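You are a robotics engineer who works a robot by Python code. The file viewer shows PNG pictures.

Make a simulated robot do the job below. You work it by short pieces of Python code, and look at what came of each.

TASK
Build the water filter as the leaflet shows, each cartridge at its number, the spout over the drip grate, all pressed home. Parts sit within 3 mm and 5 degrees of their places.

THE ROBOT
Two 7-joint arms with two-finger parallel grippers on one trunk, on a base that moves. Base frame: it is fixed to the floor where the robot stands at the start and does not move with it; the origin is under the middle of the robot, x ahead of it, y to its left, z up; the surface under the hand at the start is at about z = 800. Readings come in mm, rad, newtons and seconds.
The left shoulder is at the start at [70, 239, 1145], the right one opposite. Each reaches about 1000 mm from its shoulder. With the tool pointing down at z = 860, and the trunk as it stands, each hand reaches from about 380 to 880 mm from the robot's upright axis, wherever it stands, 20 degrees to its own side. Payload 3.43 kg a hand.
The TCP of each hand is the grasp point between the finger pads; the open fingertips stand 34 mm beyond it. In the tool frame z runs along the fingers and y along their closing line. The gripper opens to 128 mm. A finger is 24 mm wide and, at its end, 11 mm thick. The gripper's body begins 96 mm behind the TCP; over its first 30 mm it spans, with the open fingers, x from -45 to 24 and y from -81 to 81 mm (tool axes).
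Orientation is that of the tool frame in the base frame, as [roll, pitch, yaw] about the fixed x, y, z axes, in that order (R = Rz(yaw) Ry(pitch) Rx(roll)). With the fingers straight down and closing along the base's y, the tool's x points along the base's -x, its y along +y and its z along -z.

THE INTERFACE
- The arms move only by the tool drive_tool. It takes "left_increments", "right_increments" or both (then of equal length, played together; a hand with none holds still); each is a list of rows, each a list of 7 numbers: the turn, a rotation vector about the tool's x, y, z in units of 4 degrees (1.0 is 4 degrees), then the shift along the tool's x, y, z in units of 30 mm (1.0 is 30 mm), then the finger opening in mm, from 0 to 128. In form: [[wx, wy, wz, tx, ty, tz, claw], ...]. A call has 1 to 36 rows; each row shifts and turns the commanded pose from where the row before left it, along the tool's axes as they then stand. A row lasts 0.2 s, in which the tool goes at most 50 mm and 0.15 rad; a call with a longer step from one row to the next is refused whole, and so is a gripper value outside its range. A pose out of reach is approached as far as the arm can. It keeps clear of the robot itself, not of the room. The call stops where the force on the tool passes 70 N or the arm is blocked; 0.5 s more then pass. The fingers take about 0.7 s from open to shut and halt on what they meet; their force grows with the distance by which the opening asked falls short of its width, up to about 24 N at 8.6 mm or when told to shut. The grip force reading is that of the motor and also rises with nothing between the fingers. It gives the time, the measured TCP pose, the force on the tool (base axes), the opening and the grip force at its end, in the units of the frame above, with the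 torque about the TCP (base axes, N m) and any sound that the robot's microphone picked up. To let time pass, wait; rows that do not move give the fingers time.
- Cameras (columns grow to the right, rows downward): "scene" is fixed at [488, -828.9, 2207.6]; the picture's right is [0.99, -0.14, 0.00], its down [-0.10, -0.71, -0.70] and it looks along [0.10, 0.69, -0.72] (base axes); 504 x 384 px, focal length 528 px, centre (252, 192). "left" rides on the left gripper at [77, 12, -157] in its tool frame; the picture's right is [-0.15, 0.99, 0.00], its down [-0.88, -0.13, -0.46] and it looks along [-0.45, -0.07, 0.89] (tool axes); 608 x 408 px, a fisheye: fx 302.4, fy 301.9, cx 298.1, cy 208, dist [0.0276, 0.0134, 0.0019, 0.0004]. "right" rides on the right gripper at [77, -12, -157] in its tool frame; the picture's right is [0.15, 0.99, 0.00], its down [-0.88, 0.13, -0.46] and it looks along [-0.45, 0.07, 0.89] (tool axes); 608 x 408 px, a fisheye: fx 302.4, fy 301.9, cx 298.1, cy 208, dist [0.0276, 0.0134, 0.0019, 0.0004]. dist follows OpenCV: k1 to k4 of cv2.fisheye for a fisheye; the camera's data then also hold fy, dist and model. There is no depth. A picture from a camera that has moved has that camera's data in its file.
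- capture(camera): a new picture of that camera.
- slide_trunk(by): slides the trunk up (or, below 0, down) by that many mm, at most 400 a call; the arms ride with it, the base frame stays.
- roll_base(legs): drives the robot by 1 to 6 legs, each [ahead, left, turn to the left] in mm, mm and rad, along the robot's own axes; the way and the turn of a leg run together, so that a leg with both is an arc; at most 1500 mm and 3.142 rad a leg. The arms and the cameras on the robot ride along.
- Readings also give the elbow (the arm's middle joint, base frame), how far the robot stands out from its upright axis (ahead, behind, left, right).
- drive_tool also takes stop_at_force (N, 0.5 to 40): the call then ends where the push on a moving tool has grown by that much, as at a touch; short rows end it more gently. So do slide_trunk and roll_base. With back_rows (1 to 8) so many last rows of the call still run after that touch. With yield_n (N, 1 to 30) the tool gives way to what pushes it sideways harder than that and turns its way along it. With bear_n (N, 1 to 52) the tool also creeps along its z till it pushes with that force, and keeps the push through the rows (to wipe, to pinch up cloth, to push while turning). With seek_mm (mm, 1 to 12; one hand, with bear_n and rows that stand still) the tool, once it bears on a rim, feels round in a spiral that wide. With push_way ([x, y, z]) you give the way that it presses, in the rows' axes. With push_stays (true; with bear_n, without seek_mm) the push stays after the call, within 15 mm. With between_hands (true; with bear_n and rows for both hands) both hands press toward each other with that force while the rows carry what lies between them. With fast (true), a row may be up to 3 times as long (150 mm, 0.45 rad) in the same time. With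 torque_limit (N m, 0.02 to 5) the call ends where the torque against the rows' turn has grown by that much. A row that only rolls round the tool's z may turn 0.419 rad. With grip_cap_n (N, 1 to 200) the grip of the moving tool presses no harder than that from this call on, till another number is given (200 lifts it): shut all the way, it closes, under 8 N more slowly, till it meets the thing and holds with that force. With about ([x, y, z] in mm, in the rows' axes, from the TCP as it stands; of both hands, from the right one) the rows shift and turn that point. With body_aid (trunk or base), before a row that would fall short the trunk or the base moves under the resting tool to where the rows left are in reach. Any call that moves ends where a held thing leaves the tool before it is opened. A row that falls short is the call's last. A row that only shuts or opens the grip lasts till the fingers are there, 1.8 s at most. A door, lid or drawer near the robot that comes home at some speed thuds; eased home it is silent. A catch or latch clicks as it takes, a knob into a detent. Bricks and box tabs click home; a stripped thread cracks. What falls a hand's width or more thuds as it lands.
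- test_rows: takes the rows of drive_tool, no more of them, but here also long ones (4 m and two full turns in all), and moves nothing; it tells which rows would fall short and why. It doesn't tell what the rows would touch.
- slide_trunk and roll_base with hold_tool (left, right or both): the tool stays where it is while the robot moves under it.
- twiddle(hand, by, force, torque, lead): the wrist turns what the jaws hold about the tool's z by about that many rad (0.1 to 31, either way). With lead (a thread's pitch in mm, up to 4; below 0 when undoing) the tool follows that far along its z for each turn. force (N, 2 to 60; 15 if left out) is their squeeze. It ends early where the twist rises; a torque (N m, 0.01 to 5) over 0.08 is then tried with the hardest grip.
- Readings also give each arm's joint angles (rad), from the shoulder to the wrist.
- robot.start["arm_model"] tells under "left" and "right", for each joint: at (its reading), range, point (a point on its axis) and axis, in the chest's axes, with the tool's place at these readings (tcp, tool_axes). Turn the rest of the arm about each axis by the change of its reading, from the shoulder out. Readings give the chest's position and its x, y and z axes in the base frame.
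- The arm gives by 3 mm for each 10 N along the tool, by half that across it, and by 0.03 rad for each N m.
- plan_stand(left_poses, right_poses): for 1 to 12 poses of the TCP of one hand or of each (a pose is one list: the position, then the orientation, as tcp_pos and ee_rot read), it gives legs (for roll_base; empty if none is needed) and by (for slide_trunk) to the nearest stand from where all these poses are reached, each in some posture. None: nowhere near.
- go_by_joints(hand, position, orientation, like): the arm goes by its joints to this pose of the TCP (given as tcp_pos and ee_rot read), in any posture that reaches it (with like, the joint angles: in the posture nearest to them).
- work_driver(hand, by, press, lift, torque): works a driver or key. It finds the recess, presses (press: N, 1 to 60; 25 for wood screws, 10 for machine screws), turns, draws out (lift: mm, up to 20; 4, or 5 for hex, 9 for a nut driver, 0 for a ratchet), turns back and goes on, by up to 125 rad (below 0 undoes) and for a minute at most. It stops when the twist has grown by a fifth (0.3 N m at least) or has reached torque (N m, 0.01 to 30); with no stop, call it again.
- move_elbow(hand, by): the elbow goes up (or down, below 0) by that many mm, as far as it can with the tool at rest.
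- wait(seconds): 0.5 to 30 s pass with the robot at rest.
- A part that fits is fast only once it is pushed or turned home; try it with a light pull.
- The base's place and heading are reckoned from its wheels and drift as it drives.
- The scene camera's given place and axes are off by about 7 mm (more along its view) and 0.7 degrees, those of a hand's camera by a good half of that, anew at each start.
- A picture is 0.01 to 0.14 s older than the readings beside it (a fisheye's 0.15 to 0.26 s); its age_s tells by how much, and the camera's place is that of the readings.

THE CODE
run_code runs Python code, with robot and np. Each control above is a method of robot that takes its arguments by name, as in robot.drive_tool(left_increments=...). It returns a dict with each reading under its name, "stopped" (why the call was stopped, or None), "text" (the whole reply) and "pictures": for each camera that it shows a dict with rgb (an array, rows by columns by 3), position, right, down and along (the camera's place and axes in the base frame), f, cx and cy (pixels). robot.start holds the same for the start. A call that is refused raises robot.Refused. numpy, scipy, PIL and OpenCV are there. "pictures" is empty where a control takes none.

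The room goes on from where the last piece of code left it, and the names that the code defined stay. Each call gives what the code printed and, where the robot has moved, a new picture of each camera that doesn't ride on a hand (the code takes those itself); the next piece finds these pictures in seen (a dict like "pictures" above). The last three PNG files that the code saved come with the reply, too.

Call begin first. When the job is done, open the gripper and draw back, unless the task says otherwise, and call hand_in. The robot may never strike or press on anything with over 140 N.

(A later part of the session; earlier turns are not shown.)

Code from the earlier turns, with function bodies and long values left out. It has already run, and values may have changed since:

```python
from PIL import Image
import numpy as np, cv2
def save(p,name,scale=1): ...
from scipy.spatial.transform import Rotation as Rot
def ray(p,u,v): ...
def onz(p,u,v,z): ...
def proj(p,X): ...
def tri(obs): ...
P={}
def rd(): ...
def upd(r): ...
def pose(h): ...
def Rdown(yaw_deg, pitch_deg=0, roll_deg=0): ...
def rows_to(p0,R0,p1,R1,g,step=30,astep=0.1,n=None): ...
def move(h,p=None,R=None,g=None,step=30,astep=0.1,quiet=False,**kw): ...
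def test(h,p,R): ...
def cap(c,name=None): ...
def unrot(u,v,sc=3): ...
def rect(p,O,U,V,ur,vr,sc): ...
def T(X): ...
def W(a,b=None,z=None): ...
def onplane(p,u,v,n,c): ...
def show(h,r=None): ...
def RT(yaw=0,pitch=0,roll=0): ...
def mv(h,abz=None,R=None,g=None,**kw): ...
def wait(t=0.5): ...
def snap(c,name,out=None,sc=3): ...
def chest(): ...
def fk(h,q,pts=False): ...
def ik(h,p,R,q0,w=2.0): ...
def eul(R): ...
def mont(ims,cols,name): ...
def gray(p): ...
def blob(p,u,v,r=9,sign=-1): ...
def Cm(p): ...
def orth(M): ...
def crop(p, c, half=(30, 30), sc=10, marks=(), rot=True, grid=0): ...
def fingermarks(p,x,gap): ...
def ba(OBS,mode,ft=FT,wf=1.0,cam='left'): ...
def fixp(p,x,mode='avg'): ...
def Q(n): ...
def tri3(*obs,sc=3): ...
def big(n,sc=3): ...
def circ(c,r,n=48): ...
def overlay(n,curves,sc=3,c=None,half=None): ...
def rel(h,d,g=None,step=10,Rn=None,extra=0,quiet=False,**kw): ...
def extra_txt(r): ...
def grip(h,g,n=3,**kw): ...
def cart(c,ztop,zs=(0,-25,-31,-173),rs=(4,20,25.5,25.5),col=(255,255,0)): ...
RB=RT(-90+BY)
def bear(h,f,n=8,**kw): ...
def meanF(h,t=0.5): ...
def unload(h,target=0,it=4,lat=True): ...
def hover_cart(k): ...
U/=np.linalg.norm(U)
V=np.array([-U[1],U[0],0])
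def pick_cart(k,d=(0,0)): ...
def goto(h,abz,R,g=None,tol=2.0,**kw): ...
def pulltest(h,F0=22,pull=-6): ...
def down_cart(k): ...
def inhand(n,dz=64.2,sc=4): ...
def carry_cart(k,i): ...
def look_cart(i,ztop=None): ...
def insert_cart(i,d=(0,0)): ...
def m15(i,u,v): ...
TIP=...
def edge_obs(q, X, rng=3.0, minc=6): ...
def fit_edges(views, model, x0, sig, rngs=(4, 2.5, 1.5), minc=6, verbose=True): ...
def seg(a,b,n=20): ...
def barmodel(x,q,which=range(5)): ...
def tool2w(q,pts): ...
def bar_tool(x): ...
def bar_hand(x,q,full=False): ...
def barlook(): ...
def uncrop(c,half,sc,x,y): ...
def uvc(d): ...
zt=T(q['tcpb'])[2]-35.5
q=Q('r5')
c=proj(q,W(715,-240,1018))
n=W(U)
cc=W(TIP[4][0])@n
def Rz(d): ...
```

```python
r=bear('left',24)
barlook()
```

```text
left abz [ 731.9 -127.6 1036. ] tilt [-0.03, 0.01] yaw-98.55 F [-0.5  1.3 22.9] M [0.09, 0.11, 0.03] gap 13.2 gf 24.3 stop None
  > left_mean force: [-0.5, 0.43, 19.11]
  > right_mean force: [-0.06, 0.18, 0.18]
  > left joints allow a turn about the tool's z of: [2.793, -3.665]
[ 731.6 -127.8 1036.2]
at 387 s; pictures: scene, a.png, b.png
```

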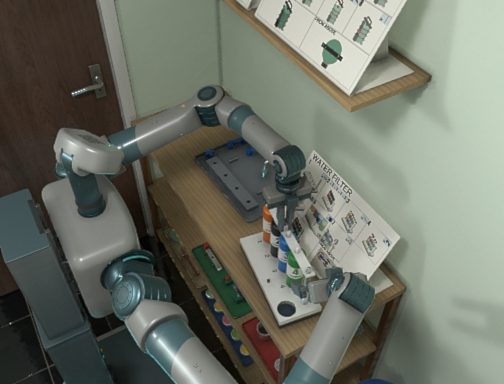

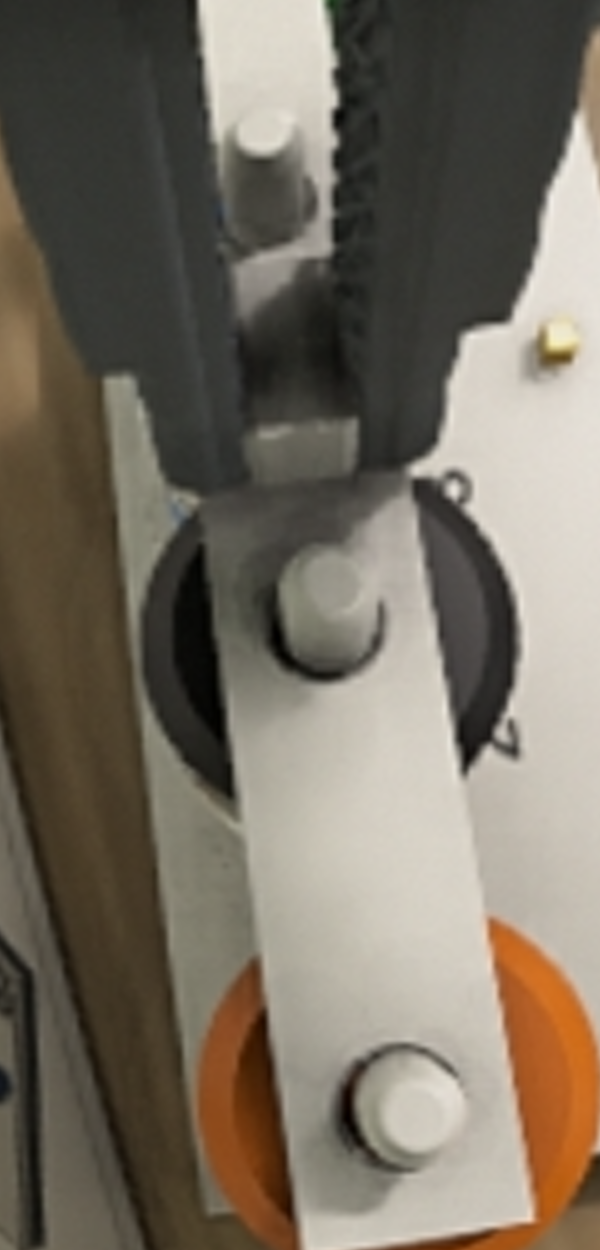

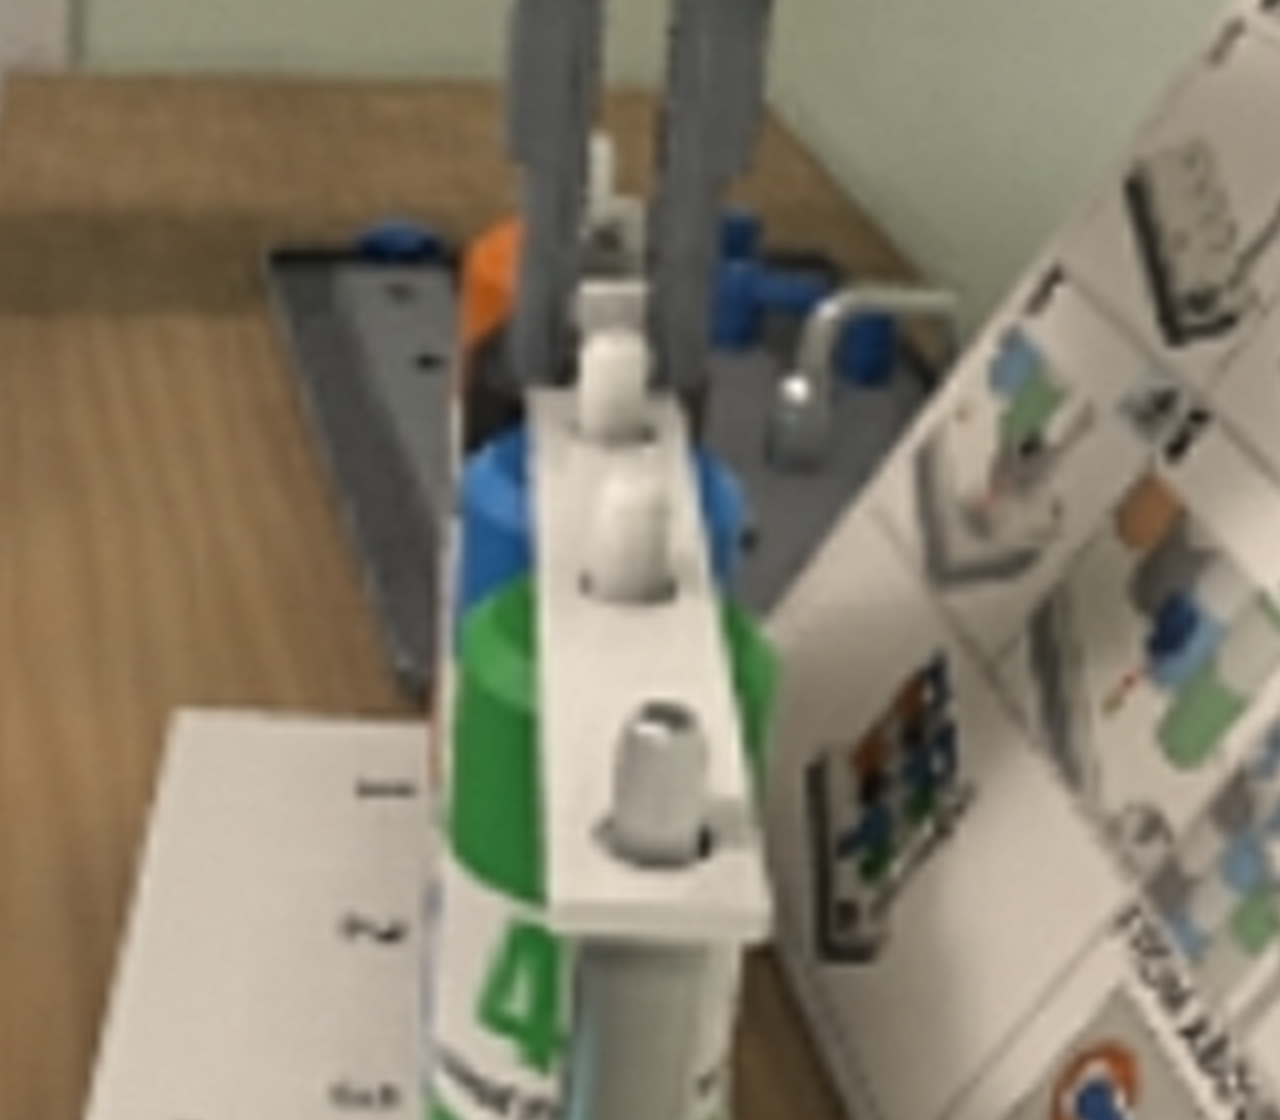

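```python
rel('left',[0,0,5],step=2,quiet=True); unload('left',1.5)
grip('left',44,n=2)
rel('left',[0,0,55],step=10,stop_at_force=6)
snap('left','e5'); 
mv('left',[760,150,1090],RT(-60),g=100,quiet=True)
for i,(pp,R) in enumerate([([900,400,950],RT(-42)),([900,440,930],RT(0)),([880,400,900],RT(-10,25))]):
    print(test('left',W(pp),R)); mv('left',pp,R); snap('left','l%d'%i)
Image.fromarray(big('l0')).save('a.png');Image.fromarray(big('l1')).save('b.png');Image.fromarray(big('l2')).save('c.png')
```

```text
F [-2.1  0.6 10.3] z 1036.0
   F [-1.8  1.7  6.4] z 1036.0
   F [-0.6  0.9  2.3] z 1036.0
left abz [ 731.8 -129.9 1033.8] tilt [-0.19, 0.14] yaw-98.50 F [-0.7 -0.5 -0.8] M [-0.0, -0.01, 0.0] gap 44.1 gf 0.1 stop None
  > left_mean force: [-0.01, 0.26, 0.81]
  > right_mean force: [0.31, -0.02, 0.11]
  > left joints allow a turn about the tool's z of: [2.793, -3.665]
left abz [ 732.1 -129.7 1089.2] tilt [-0.19, 0.14] yaw-98.50 F [ 0.5 -0.1  0.3] M [-0.0, 0.02, 0.02] gap 44.1 gf 0.1 stop None
  > left joints allow a turn about the tool's z of: [2.793, -3.84]
every row is in reach
left abz [899.3 396.7 948.8] tilt [0.31, 0.0] yaw-41.83 F [-0.4  1.1  0.2] M [0.01, -0.0, -0.01] gap 99.7 gf 0.2 stop None
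every row is in reach
left abz [899.6 440.3 929. ] tilt [0.17, -0.03] yaw0.01 F [ 0.6 -0.4  0.7] M [-0.03, -0.01, 0.0] gap 99.7 gf 0.1 stop None
every row is in reach
left abz [880.6 401.3 902.4] tilt [24.01, -4.06] yaw-9.66 F [-0.8  0.5 -0.6] M [0.02, -0.04, 0.02] gap 99.7 gf 0.0 stop None
at 406 s; pictures: scene, a.png, b.png, c.png
```

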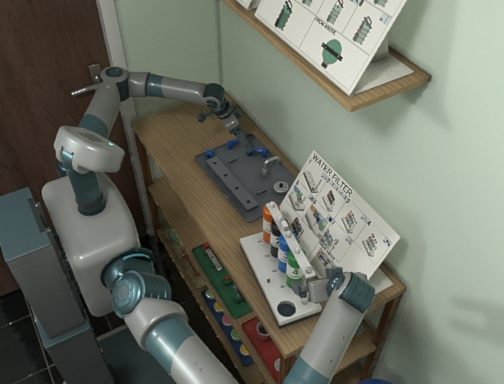

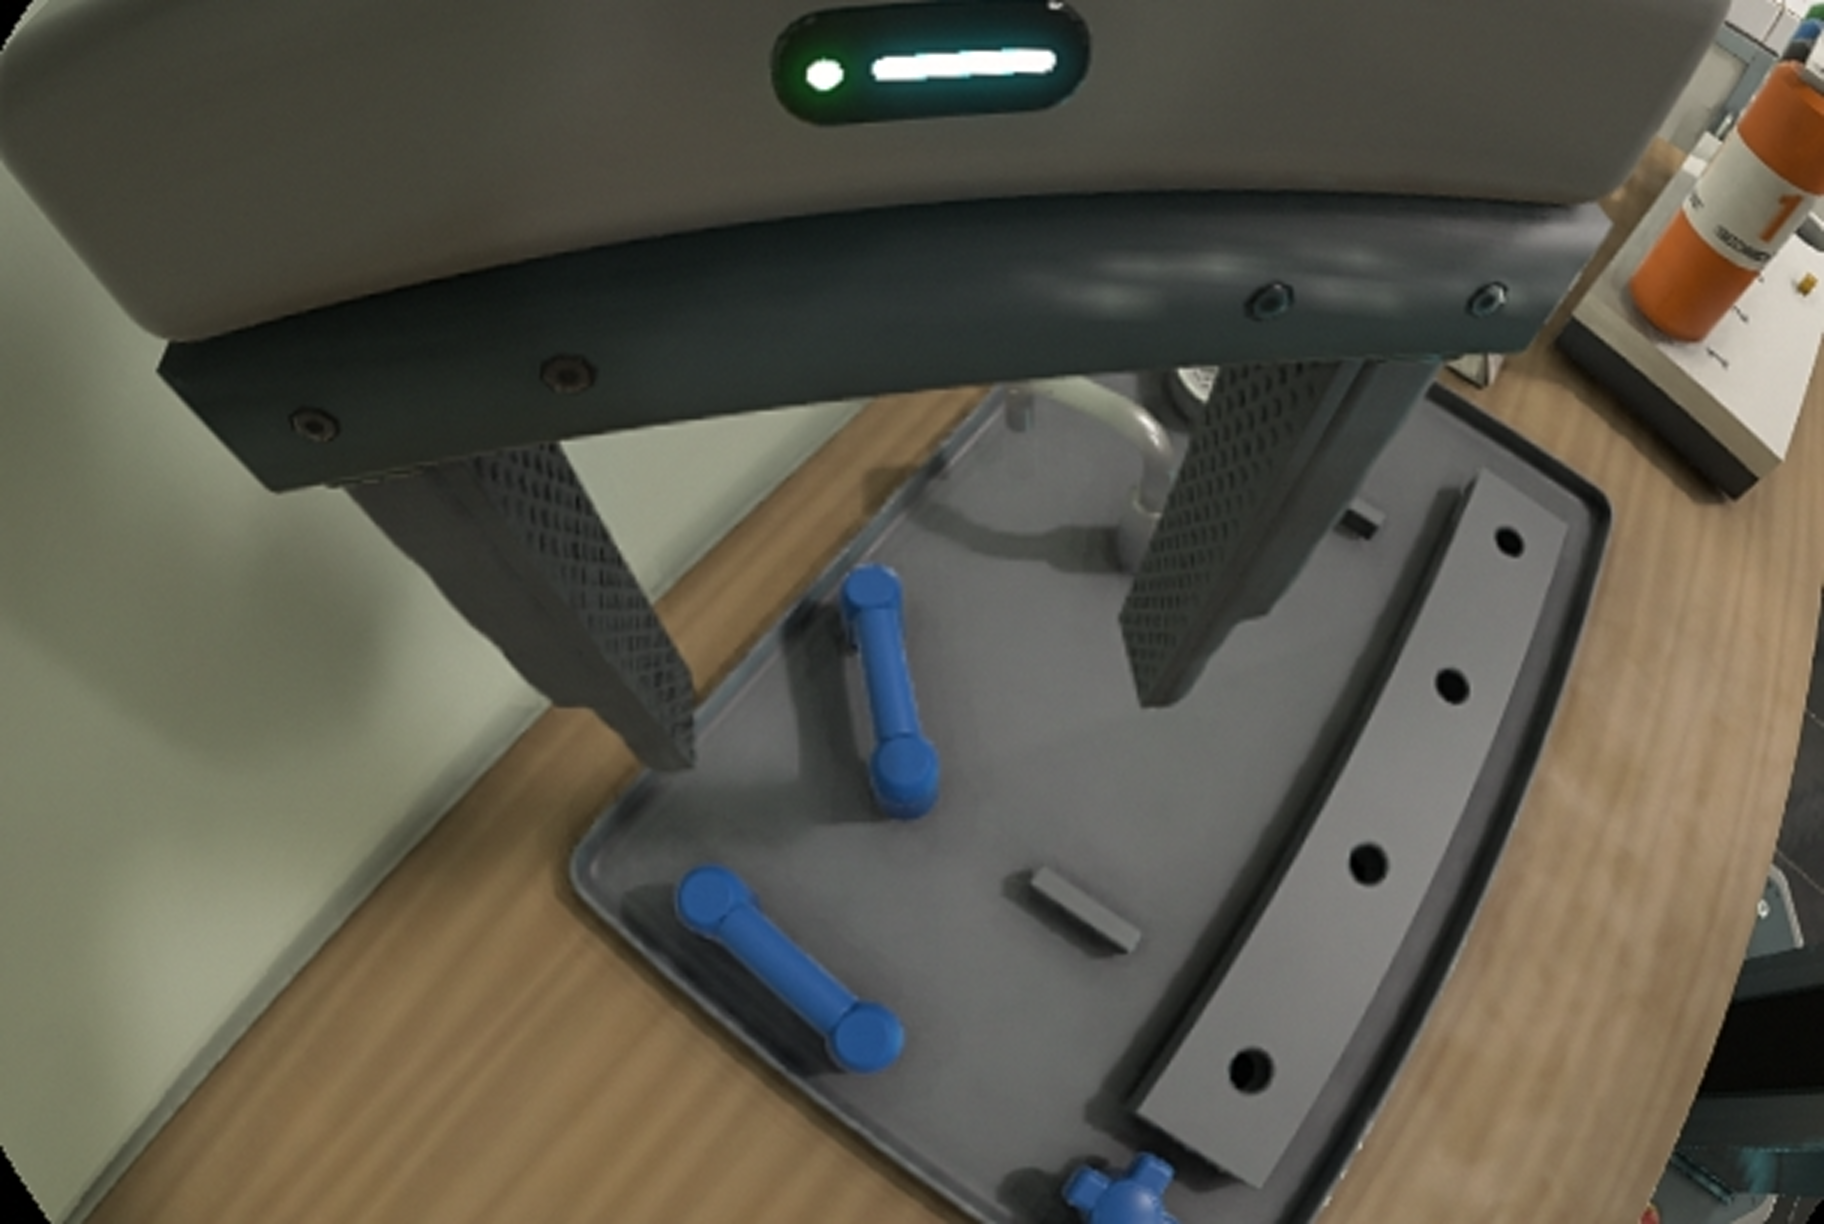

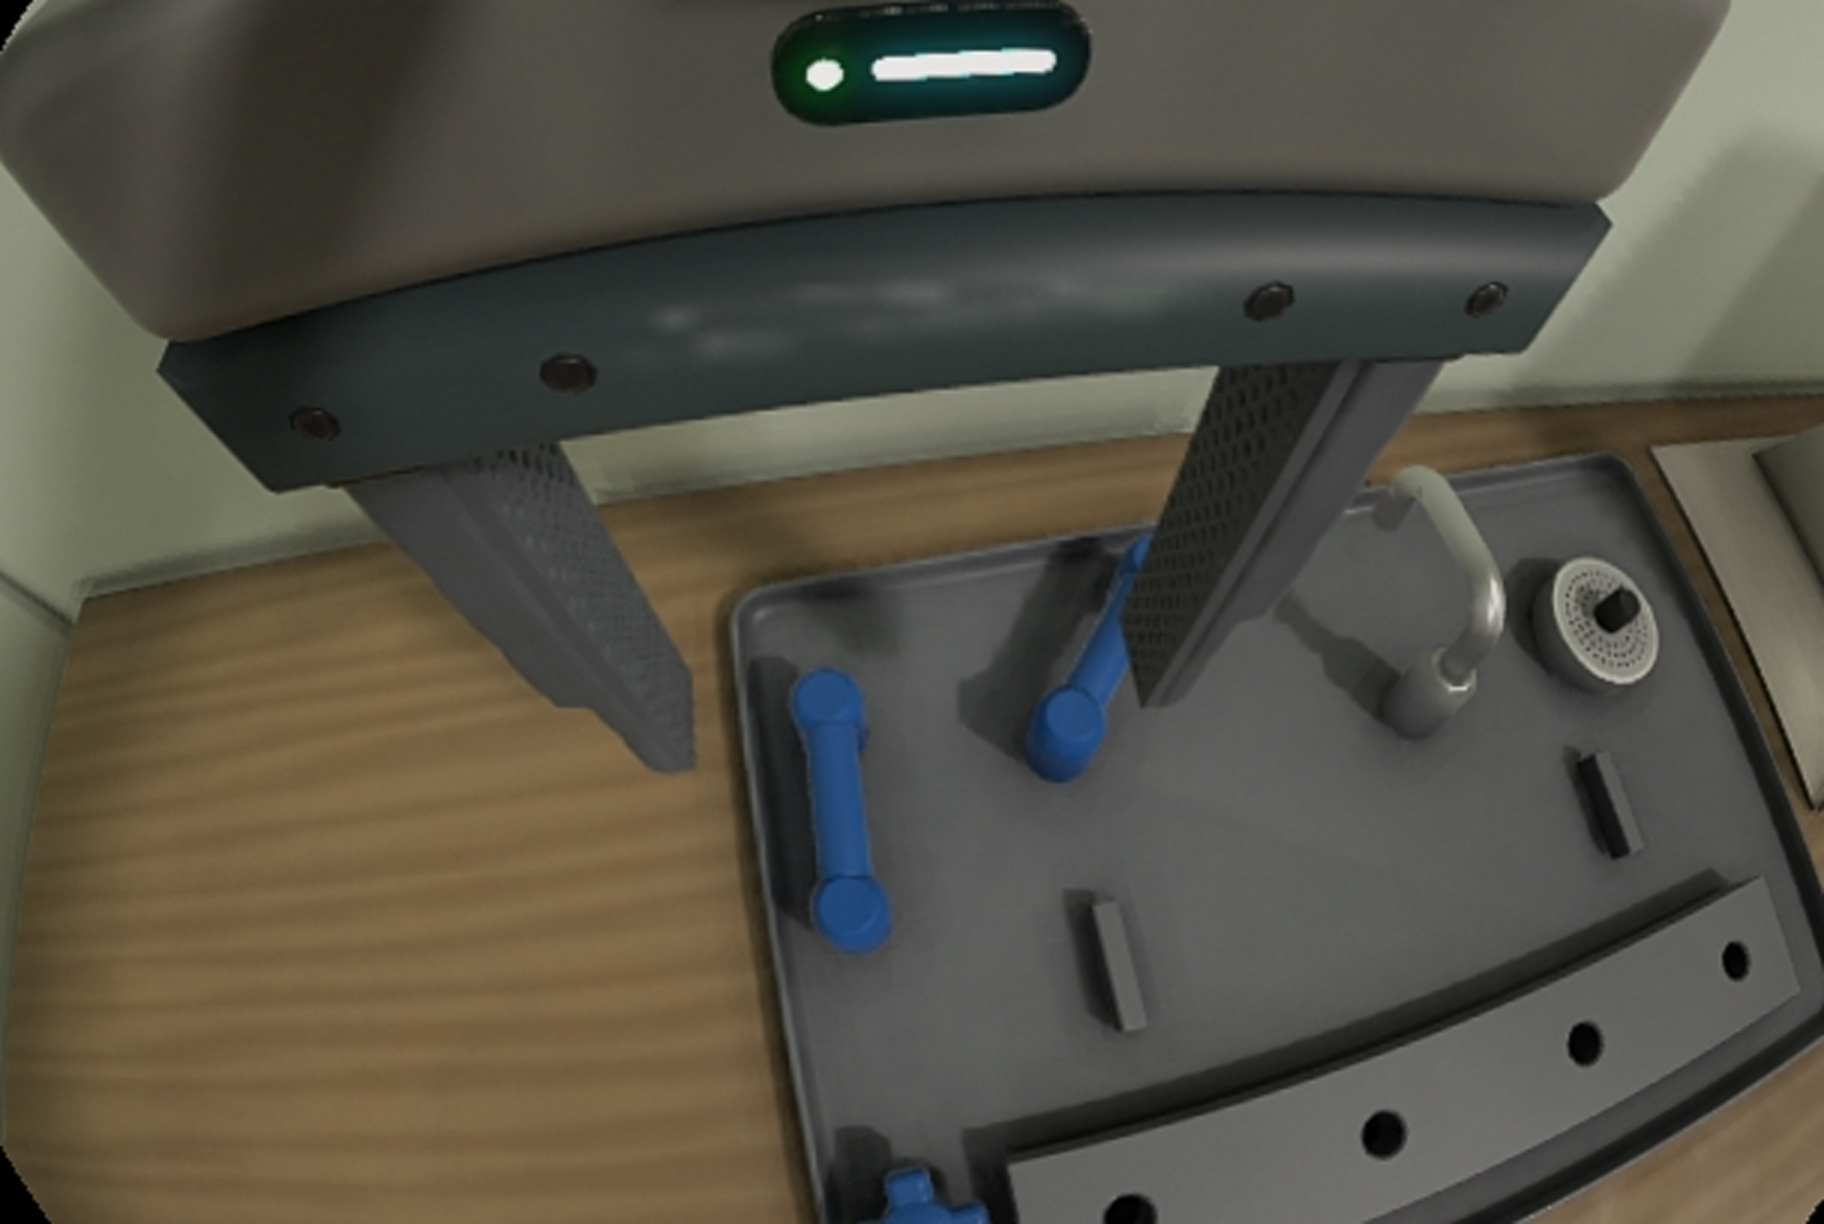

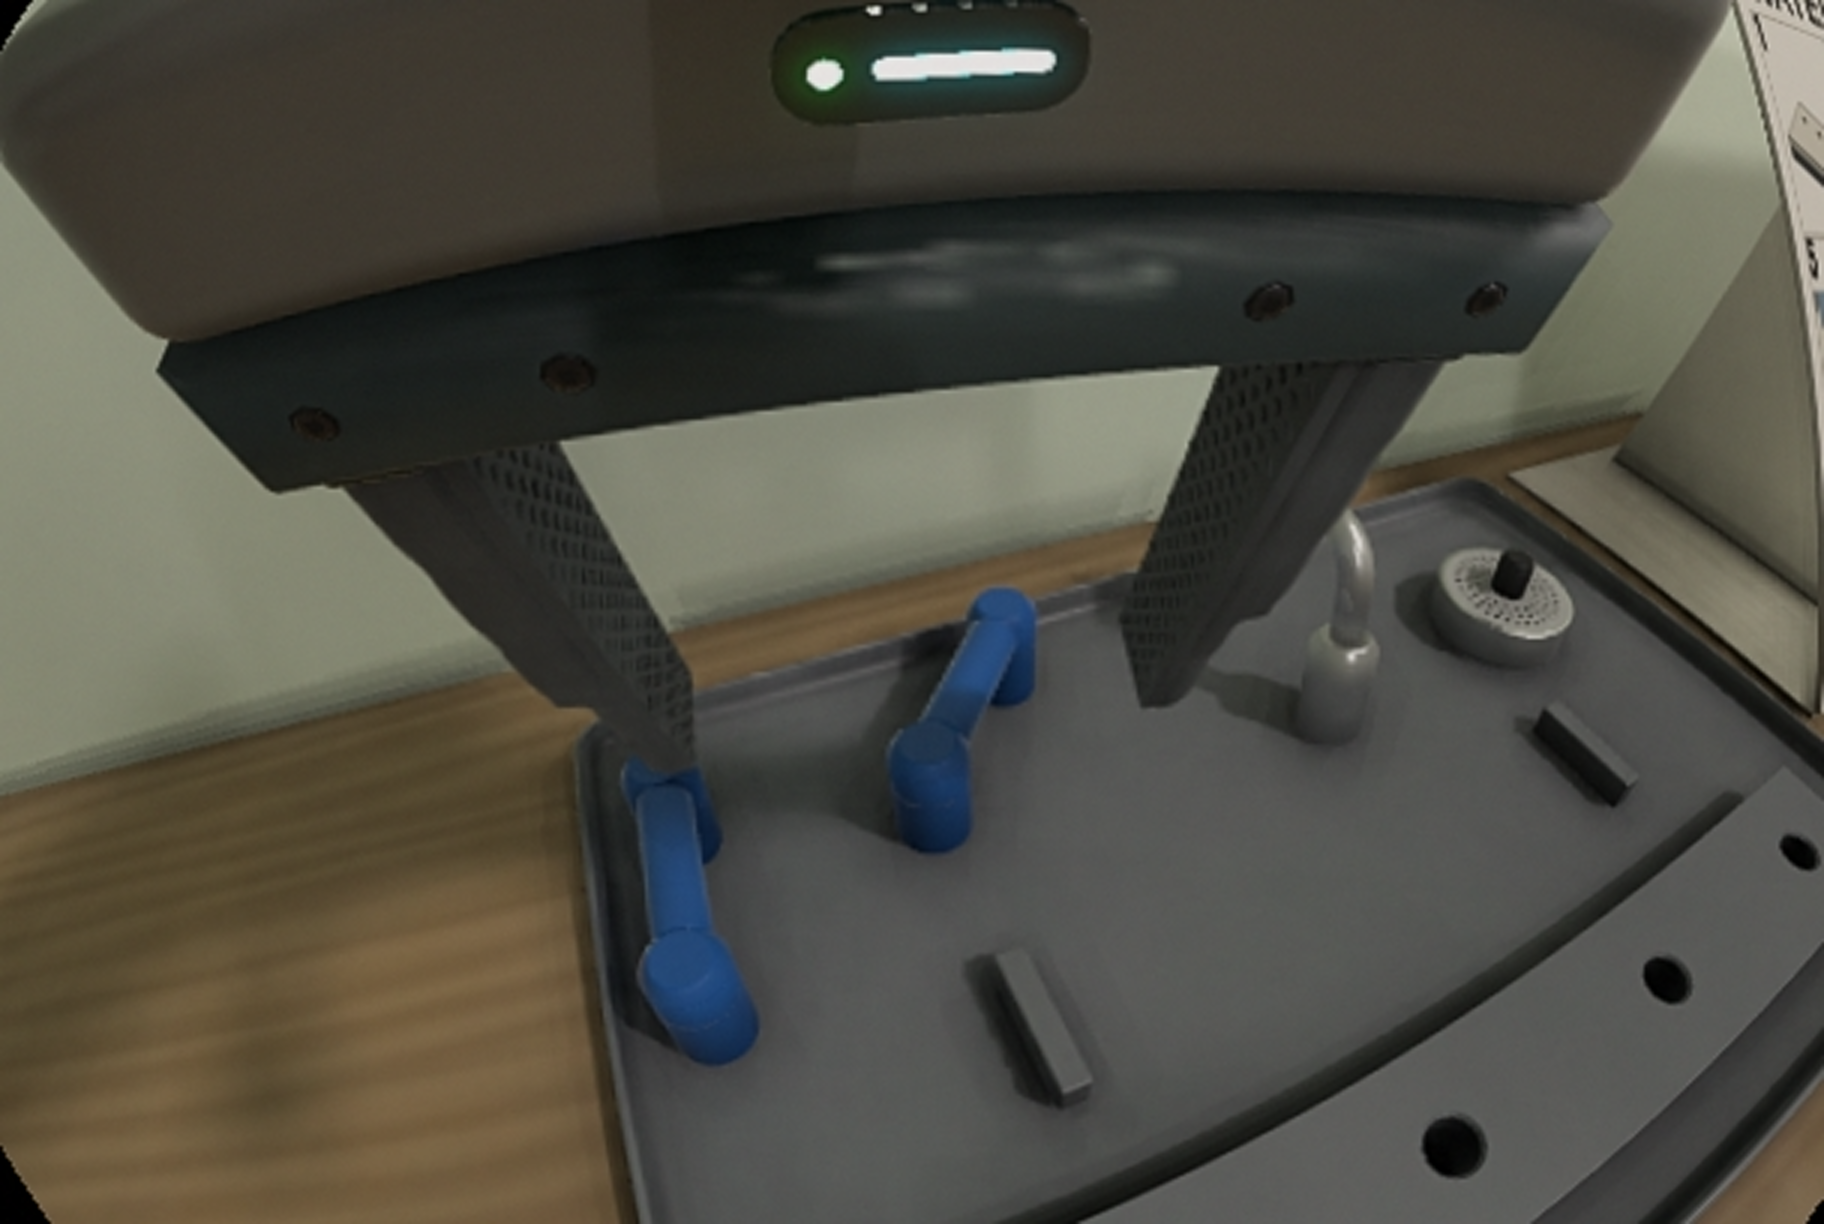

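```python
L1a=tri3(('l0',866,1039),('l1',848,910),('l2',680,963))
L1b=tri3(('l0',707,898),('l1',826,698),('u2',601,1032))
L2a=tri3(('l0',904,760),('l1',1072,713),('l2',929,746))
L2b=tri3(('l0',872,587),('l2',1000,605),('u1',545,1083))
for v in (L1a,L1b,L2a,L2b): print(*v)
LK=[]
for a,b in ((L1a[0],L1b[0]),(L2a[0],L2b[0])):
    d=b-a; LK.append(np.r_[(a+b)/2,np.degrees(np.arctan2(d[1],d[0]))]); print(LK[-1],np.linalg.norm(d))
def link_curves(x,h=38,col=(255,255,0)):
    u=np.array([np.cos(np.radians(x[3])),np.sin(np.radians(x[3])),0]); v=np.array([-u[1],u[0],0]); c=np.array(x[:3]); out=[]
    for sg in (-1,1):
        out+=[circ(c+sg*31*u,8),circ(c+sg*31*u-[0,0,3],10.5),circ(c+sg*31*u-[0,0,h],10.5),seg(c-20*u+sg*7.5*v-[0,0,9],c+20*u+sg*7.5*v-[0,0,9])]
    return [(o,col) for o in out]
cv=link_curves(LK[0])+link_curves(LK[1])
mont([overlay(n,cv,5,[910,420,825],(90,100)) for n in ('l0','l2')],2,'a.png')
```

```text
[860.5 463.9 841.8] [-0.4  0.4  0.3  0.1  0.4 -0.2]
[920.1 463.2 846.5] [-1.4  0.6  0.7  0.3  0.1 -0.5]
[907.  393.5 839.1] [ 0.   0.8  0.1 -0.7  0.4  0. ]
[953.4 354.6 838.7] [-0.6  0.4 -1.6 -1.   1.  -1.4]
[890.3 463.6 844.1  -0.7] 59.705883273538774
[930.2 374.  838.9 -40. ] 60.57502214513064
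at 406 s; pictures: a.png
```

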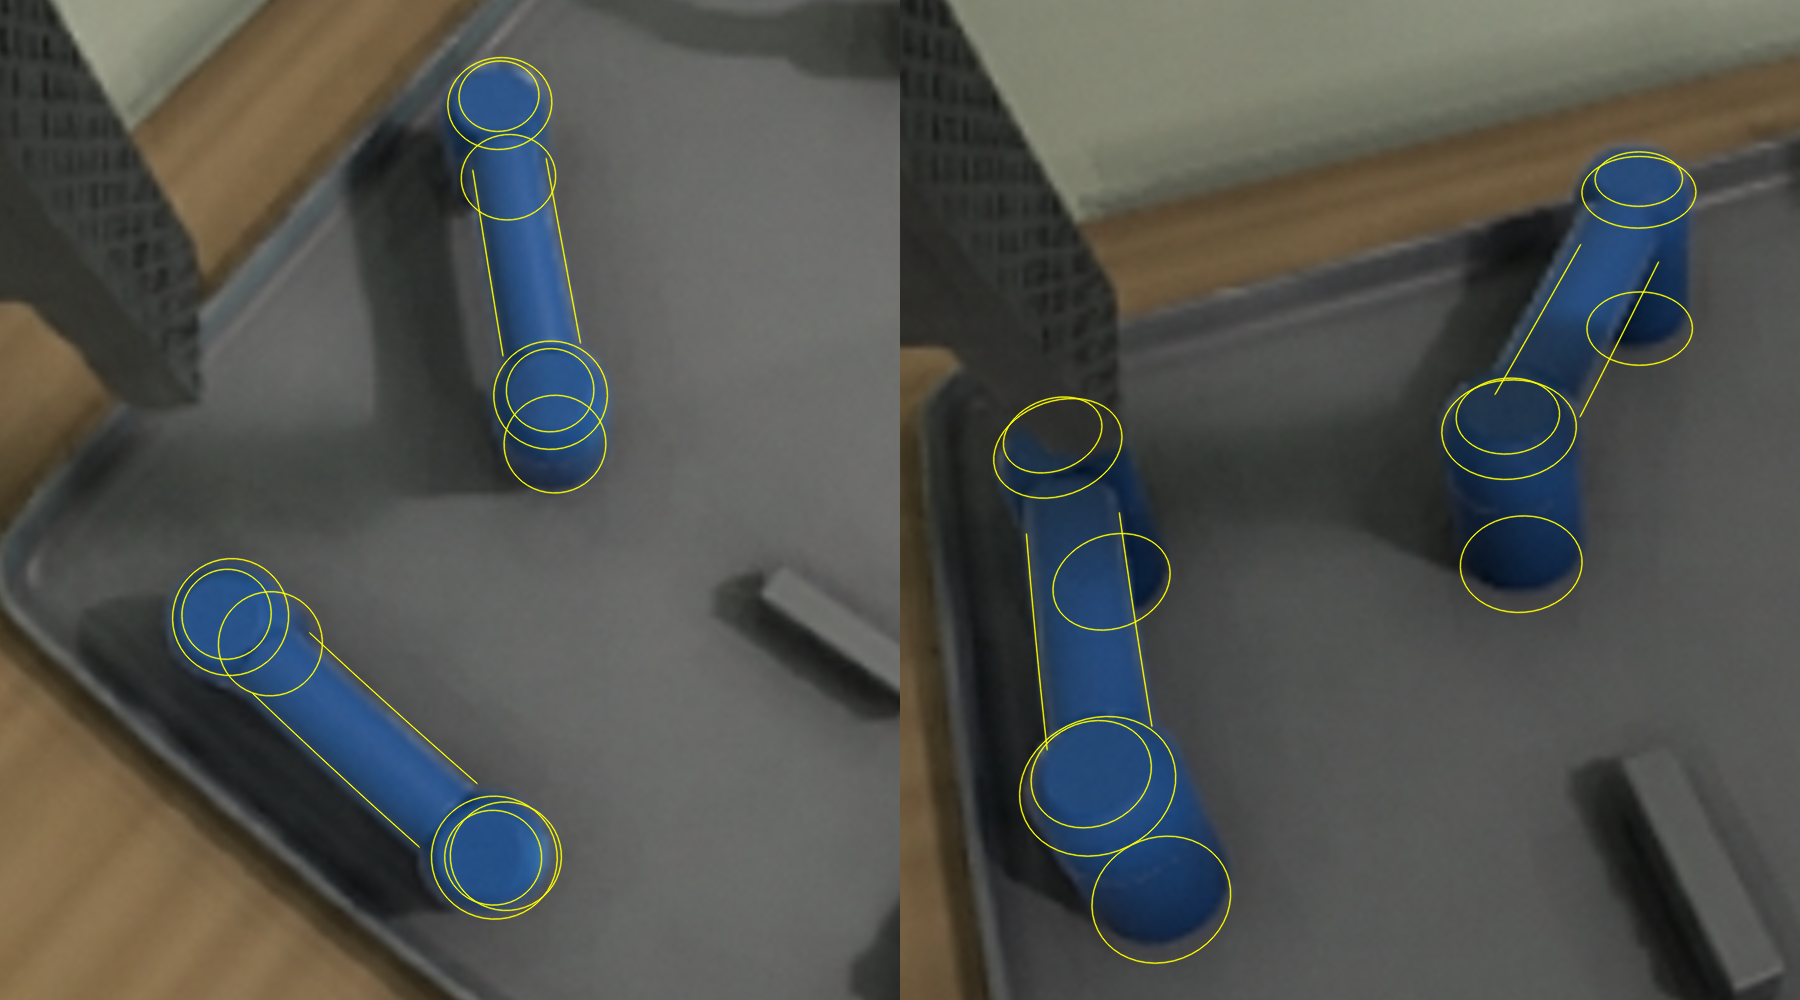

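```python
LK=[np.array([891.5,463.7,840,-0.5]),np.array([930.5,374.5,840,-40.])]
def down_link(k):
    x=LK[k]; R=RT(x[3])
    mv('left',[x[0],x[1],930],R,g=38,quiet=True)
    goto('left',[x[0],x[1],890],R,step=10)
    mv('left',[x[0],x[1],852],R,step=5,stop_at_force=4)
    snap('left','m0'); print(T(Q('m0')['tcpb']))
    Image.fromarray(overlay('m0',link_curves(x,33),8,x[:3]-[0,0,5],(60,75))).save('a.png')
down_link(0)
```

```text
left abz [891.2 464.4 890.8] tilt [-0.17, 0.04] yaw-0.68 F [ 0.2  0.3 -0.8] M [0.0, -0.02, -0.03] gap 38.1 gf 0.0 stop None
left abz [891.1 463.4 853.7] tilt [-0.17, 0.04] yaw-0.68 F [-0.4  0.1 -0.4] M [0.0, 0.01, 0.0] gap 38.1 gf 0.1 stop None
[890.4 463.1 853.2]
at 412 s; pictures: scene, a.png
```

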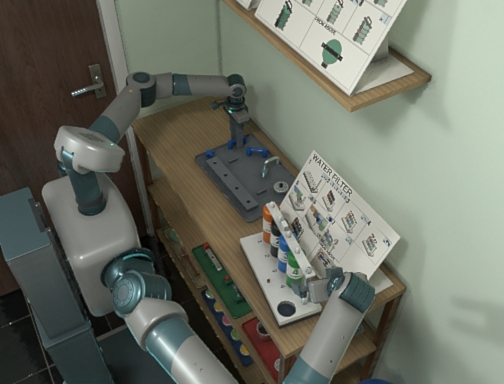

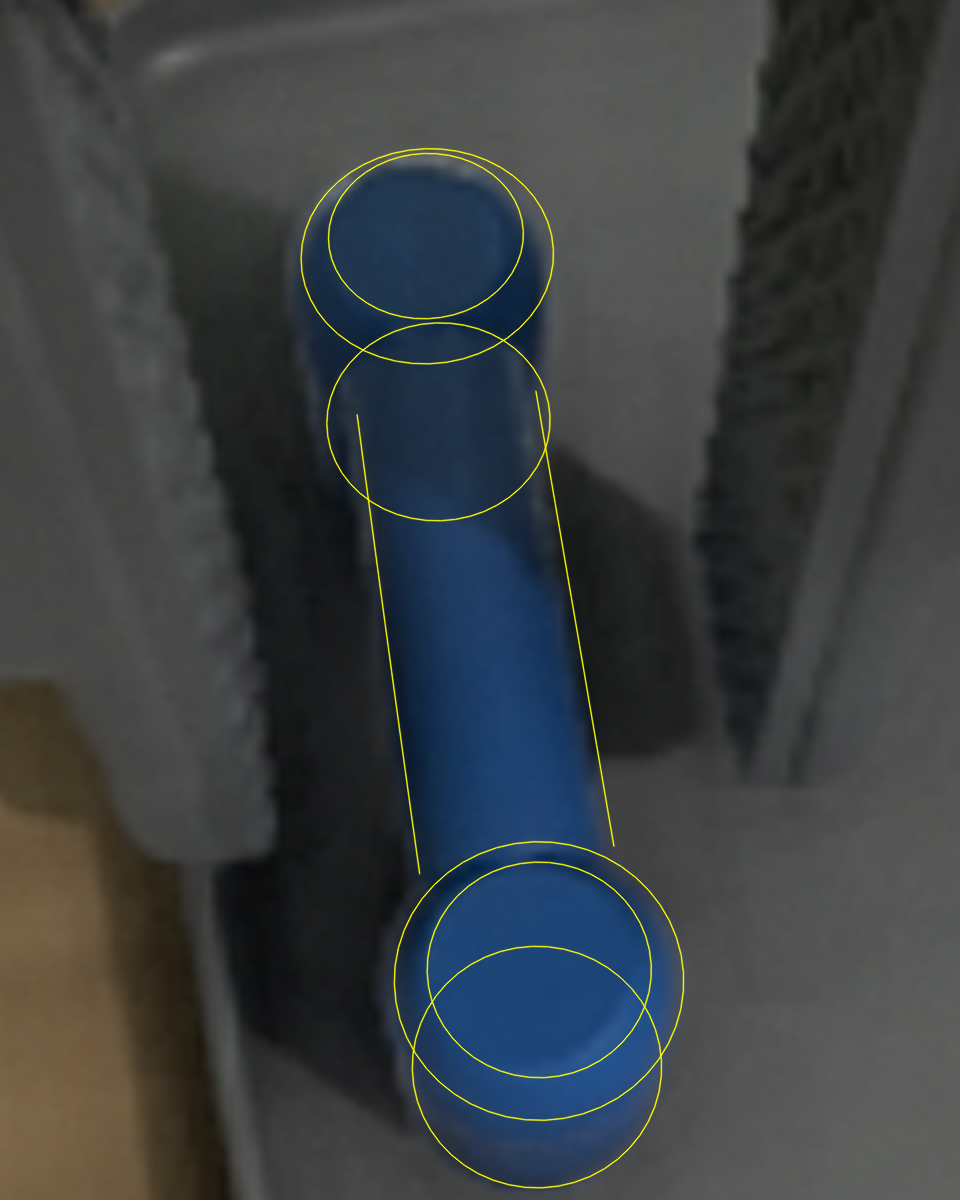

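```python
def link_hand(x,q,draw=False):
    # x: centre of top (tool x,y,z), yaw, pitch, roll (deg)
    Rr=Rot.from_euler('zyx',x[3:6],degrees=True).as_matrix(); c=np.array(x[:3]); t=np.linspace(0,2*np.pi,33); out=[]
    def ci(cx,z,r,t=t): return np.c_[cx+r*np.cos(t),r*np.sin(t),0*t+z]
    for sg in (-1,1): out+=[ci(sg*31,0,7.7),ci(sg*31,3,10.3)]
    out.append(ci(31,33,10.3,np.linspace(-1.2,1.2,15)))
    return [tool2w(q,c+o@Rr.T) for o in out]
def pick_link(d):
    rel('left',d,step=1.5,quiet=True)
    grip('left',22,n=2); r=grip('left',0,n=4); snap('left','m1')
    r=rel('left',[0,0,12],step=2,stop_at_force=5); assert not r['stopped']
    rel('left',[0,0,70],step=10); snap('left','m2')
    ims=[]
    for n in ('m1','m2'):
        q=Q(n); ims.append(overlay(n,[(X,(255,255,0)) for X in link_hand([0,0,13,0,0,0],q)],7,T(tool2w(q,[3,0,18])),(45,75)))
    mont(ims,2,'a.png')
pick_link([1,1.1,-0.5])
```

```text
left abz [894.  464.9 851.8] tilt [-0.17, 0.03] yaw-0.11 F [0.1 0.3 0.1] M [0.0, 0.0, -0.04] gap 22.2 gf 0.1 stop None
  > left_mean force: [-0.4, -0.01, -0.14]
  > right_mean force: [0.25, -0.05, 0.35]
  > left joints allow a turn about the tool's z of: [3.316, -2.618]
left abz [892.8 464.9 851.8] tilt [0.11, -0.15] yaw-0.11 F [ 0.4  0.  -0.8] M [0.01, 0.01, 0.04] gap 13.8 gf 24.0 stop None
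  > left_mean force: [0.21, 0.08, 0.09]
  > right_mean force: [0.04, 0.1, 0.04]
  > left joints allow a turn about the tool's z of: [3.316, -2.618]
left abz [893.2 463.7 864.6] tilt [0.17, -0.15] yaw-0.11 F [ 0.2 -0.1 -0.2] M [-0.02, 0.02, 0.01] gap 13.8 gf 23.8 stop None
  > left joints allow a turn about the tool's z of: [3.316, -2.618]
left abz [893.6 463.8 935.4] tilt [0.11, -0.15] yaw-0.11 F [-0.1  0.3  0.5] M [0.01, -0.01, 0.05] gap 13.8 gf 23.7 stop None
  > left joints allow a turn about the tool's z of: [3.316, -2.618]
at 420 s; pictures: scene, a.png
```

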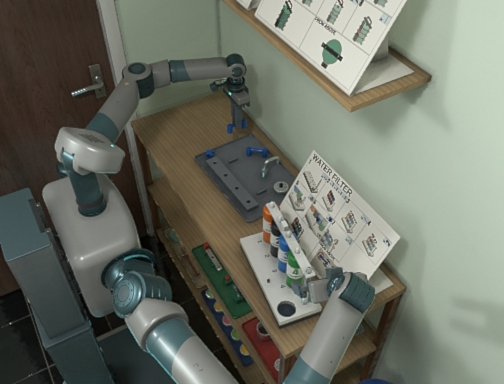

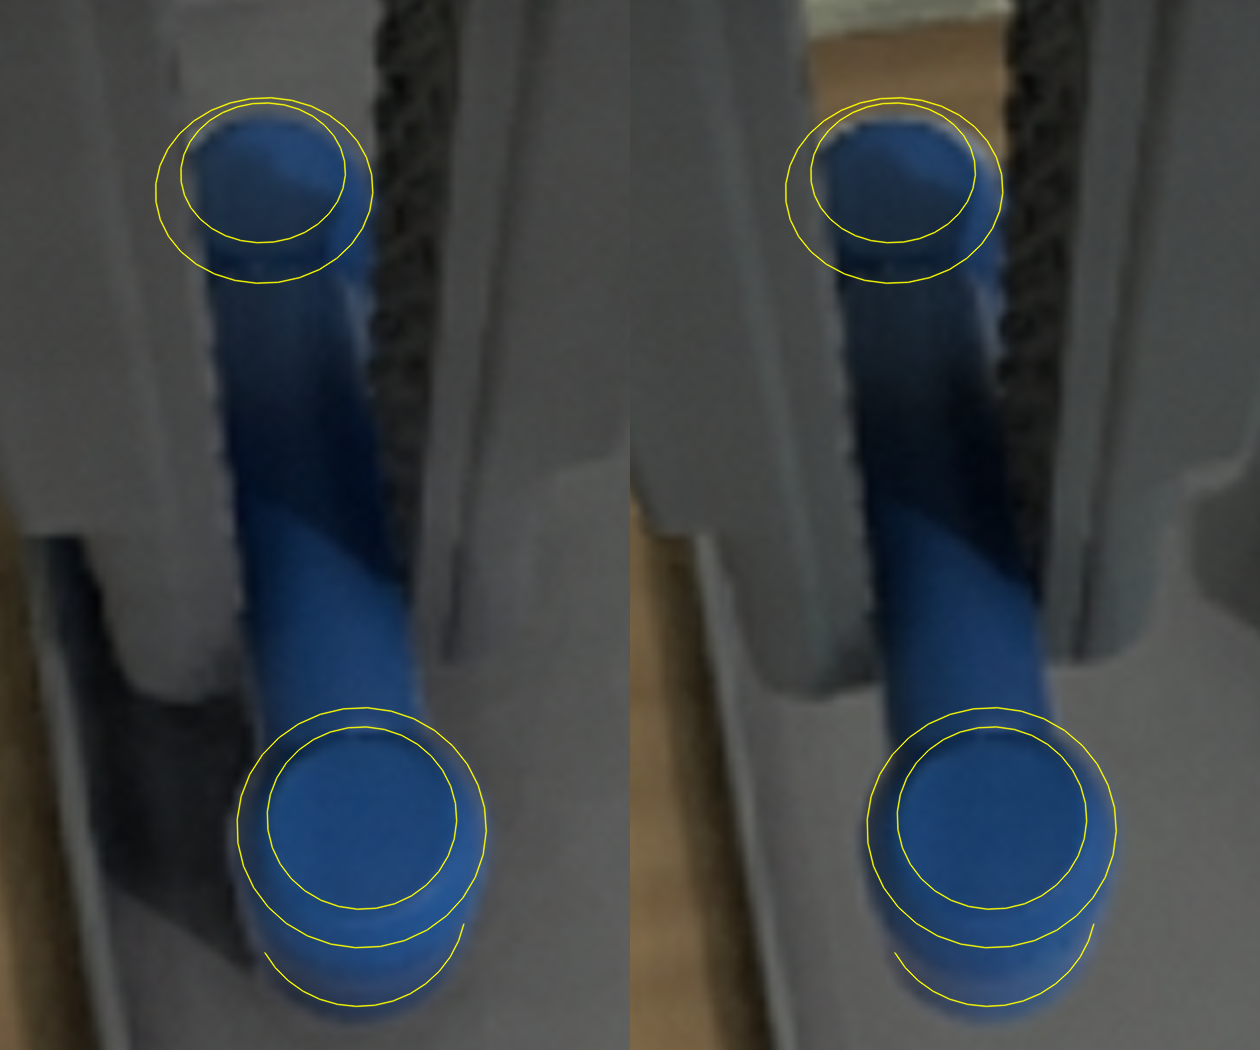

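```python
MB=np.array([731.6,-128.7,0])
def carry_link(k):
    c=MB+(-62 if k==0 else 62)*U
    mv('left',[820,300,1020],RT(-50),step=25,quiet=True)
    mv('left',[740,100,1095],RB,step=25,quiet=True)
    w=c+30*V
    mv('left',[w[0],w[1],1095],RB,step=25,quiet=True)
    goto('left',[w[0],w[1],1075],RB,step=10)
    snap('left','m3'); q=Q('m3'); print(T(q['tcpb']))
    def mod(x,q):
        u=np.array([np.cos(np.radians(x[2])),np.sin(np.radians(x[2])),0]); v=np.array([-u[1],u[0],0]); cc=np.array([x[0],x[1],0]); out=[]
        out+=[circ(cc-31*u+[0,0,1018.2],3.7,24),circ(cc+31*u+[0,0,1018.2],3.7,24)]
        out+=[seg(cc-40*u-14*v+[0,0,1000.5],cc+40*u-14*v+[0,0,1000.5],30)]
        return out
    x=fit_edges([q],mod,[c[0],c[1],-98.5],[3,3,1],rngs=(3,2,1.5),minc=3)
    cv=[(X,(255,0,0)) for X in mod(x,q)]+[(X,(255,255,0)) for X in link_hand([1.3,0,13,0,0,0],q)]
    Image.fromarray(overlay('m3',cv,7,[c[0]+10,c[1]+5,1020],(70,80))).save('a.png')
    return x
xl=carry_link(0)
```

```text
left abz [ 769.9  -72.2 1074.7] tilt [-0.03, 0.01] yaw-98.50 F [0.1 0.1 0. ] M [-0.01, -0.04, 0.01] gap 13.8 gf 24.1 stop None
[ 769.3  -72.4 1075.1]
fit [741.06, -68.14, -97.42] n 46 med 0.48
at 429 s; pictures: scene, a.png
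```

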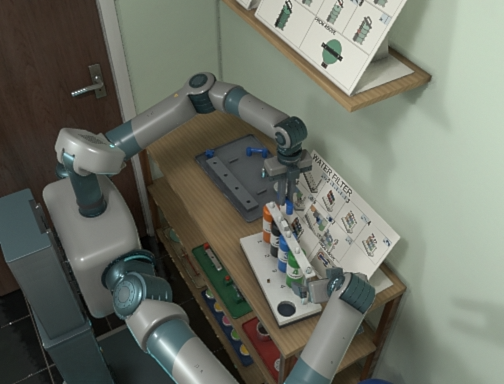

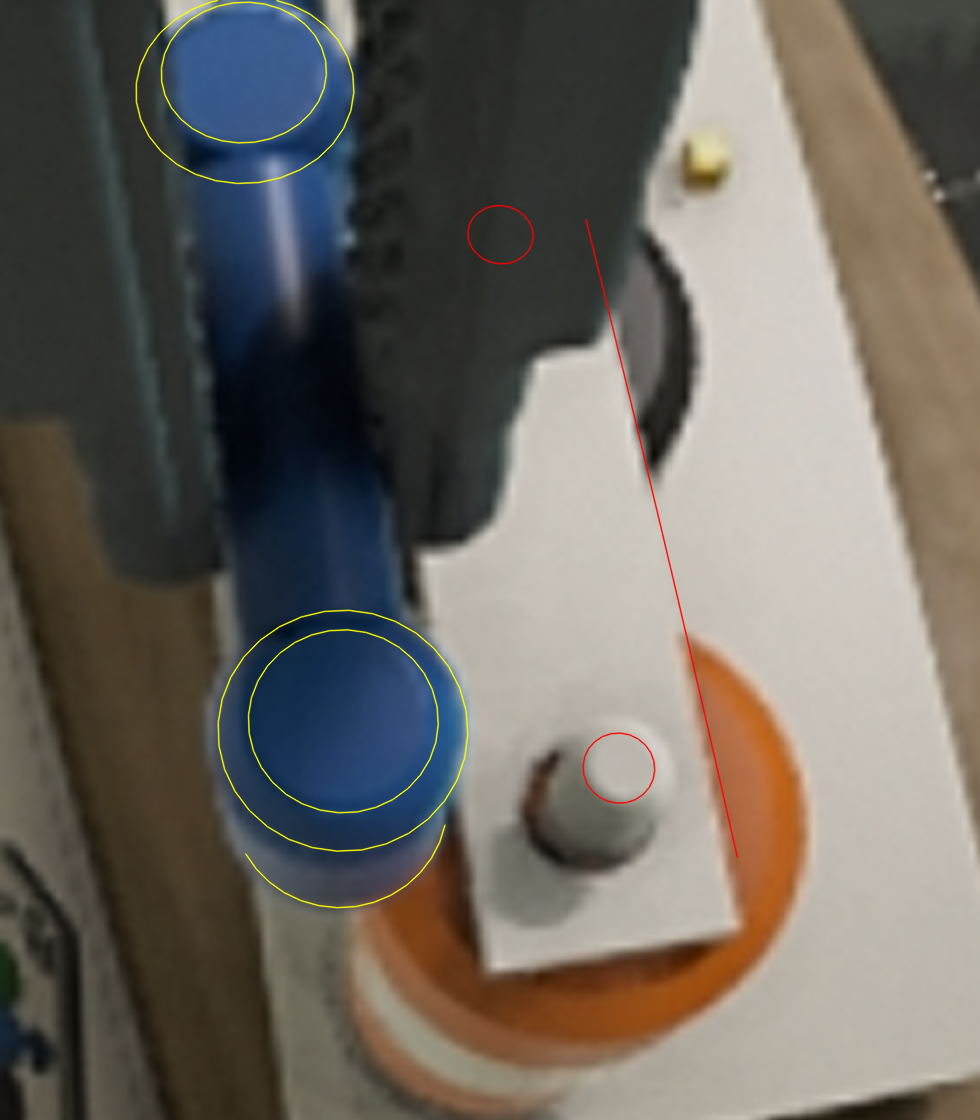

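```python
def linklook(k):
    snap('left','m4'); snap('right','r6'); q=Q('m4'); print(T(q['tcpb']))
    c=MB+(-62 if k==0 else 62)*U
    cv=[(circ(c+sg*31*U+[0,0,1000.5],10.3),(255,0,0)) for sg in (-1,1)]+[(circ(c-31*U+[0,0,989.5],26),(255,0,0))]
    cv+=[(seg(c-47*U+sg*14*V+[0,0,1000.5],c+40*U+sg*14*V+[0,0,1000.5]),(255,0,0)) for sg in (-1,1)]
    a=overlay('m4',cv,6,[c[0],c[1]+5,1020],(55,80))
    b=crop(P['r6'],proj(Q('r6'),W(c[0],c[1],1018)),(33,48),10)
    mont([a,b],2,'a.png')
rel('left',[-29.0,3.0,0],step=5,stop_at_force=4)
rel('left',[0,0,-7],step=2,stop_at_force=4)
linklook(0)
```

```text
left abz [ 739.5  -68.5 1077.6] tilt [-0.03, 0.01] yaw-98.50 F [-0.7  1.2 -1.4] M [-0.01, -0.01, -0.02] gap 13.8 gf 24.2 stop None
  > left joints allow a turn about the tool's z of: [2.793, -3.84]
left abz [ 740.4  -68.5 1069.2] tilt [-0.03, 0.01] yaw-98.50 F [ 0.5 -0.5 -1.4] M [0.03, -0.0, -0.01] gap 13.8 gf 23.4 stop None
  > left joints allow a turn about the tool's z of: [2.793, -3.84]
[ 739.5  -68.1 1069.4]
at 433 s; pictures: scene, a.png
```

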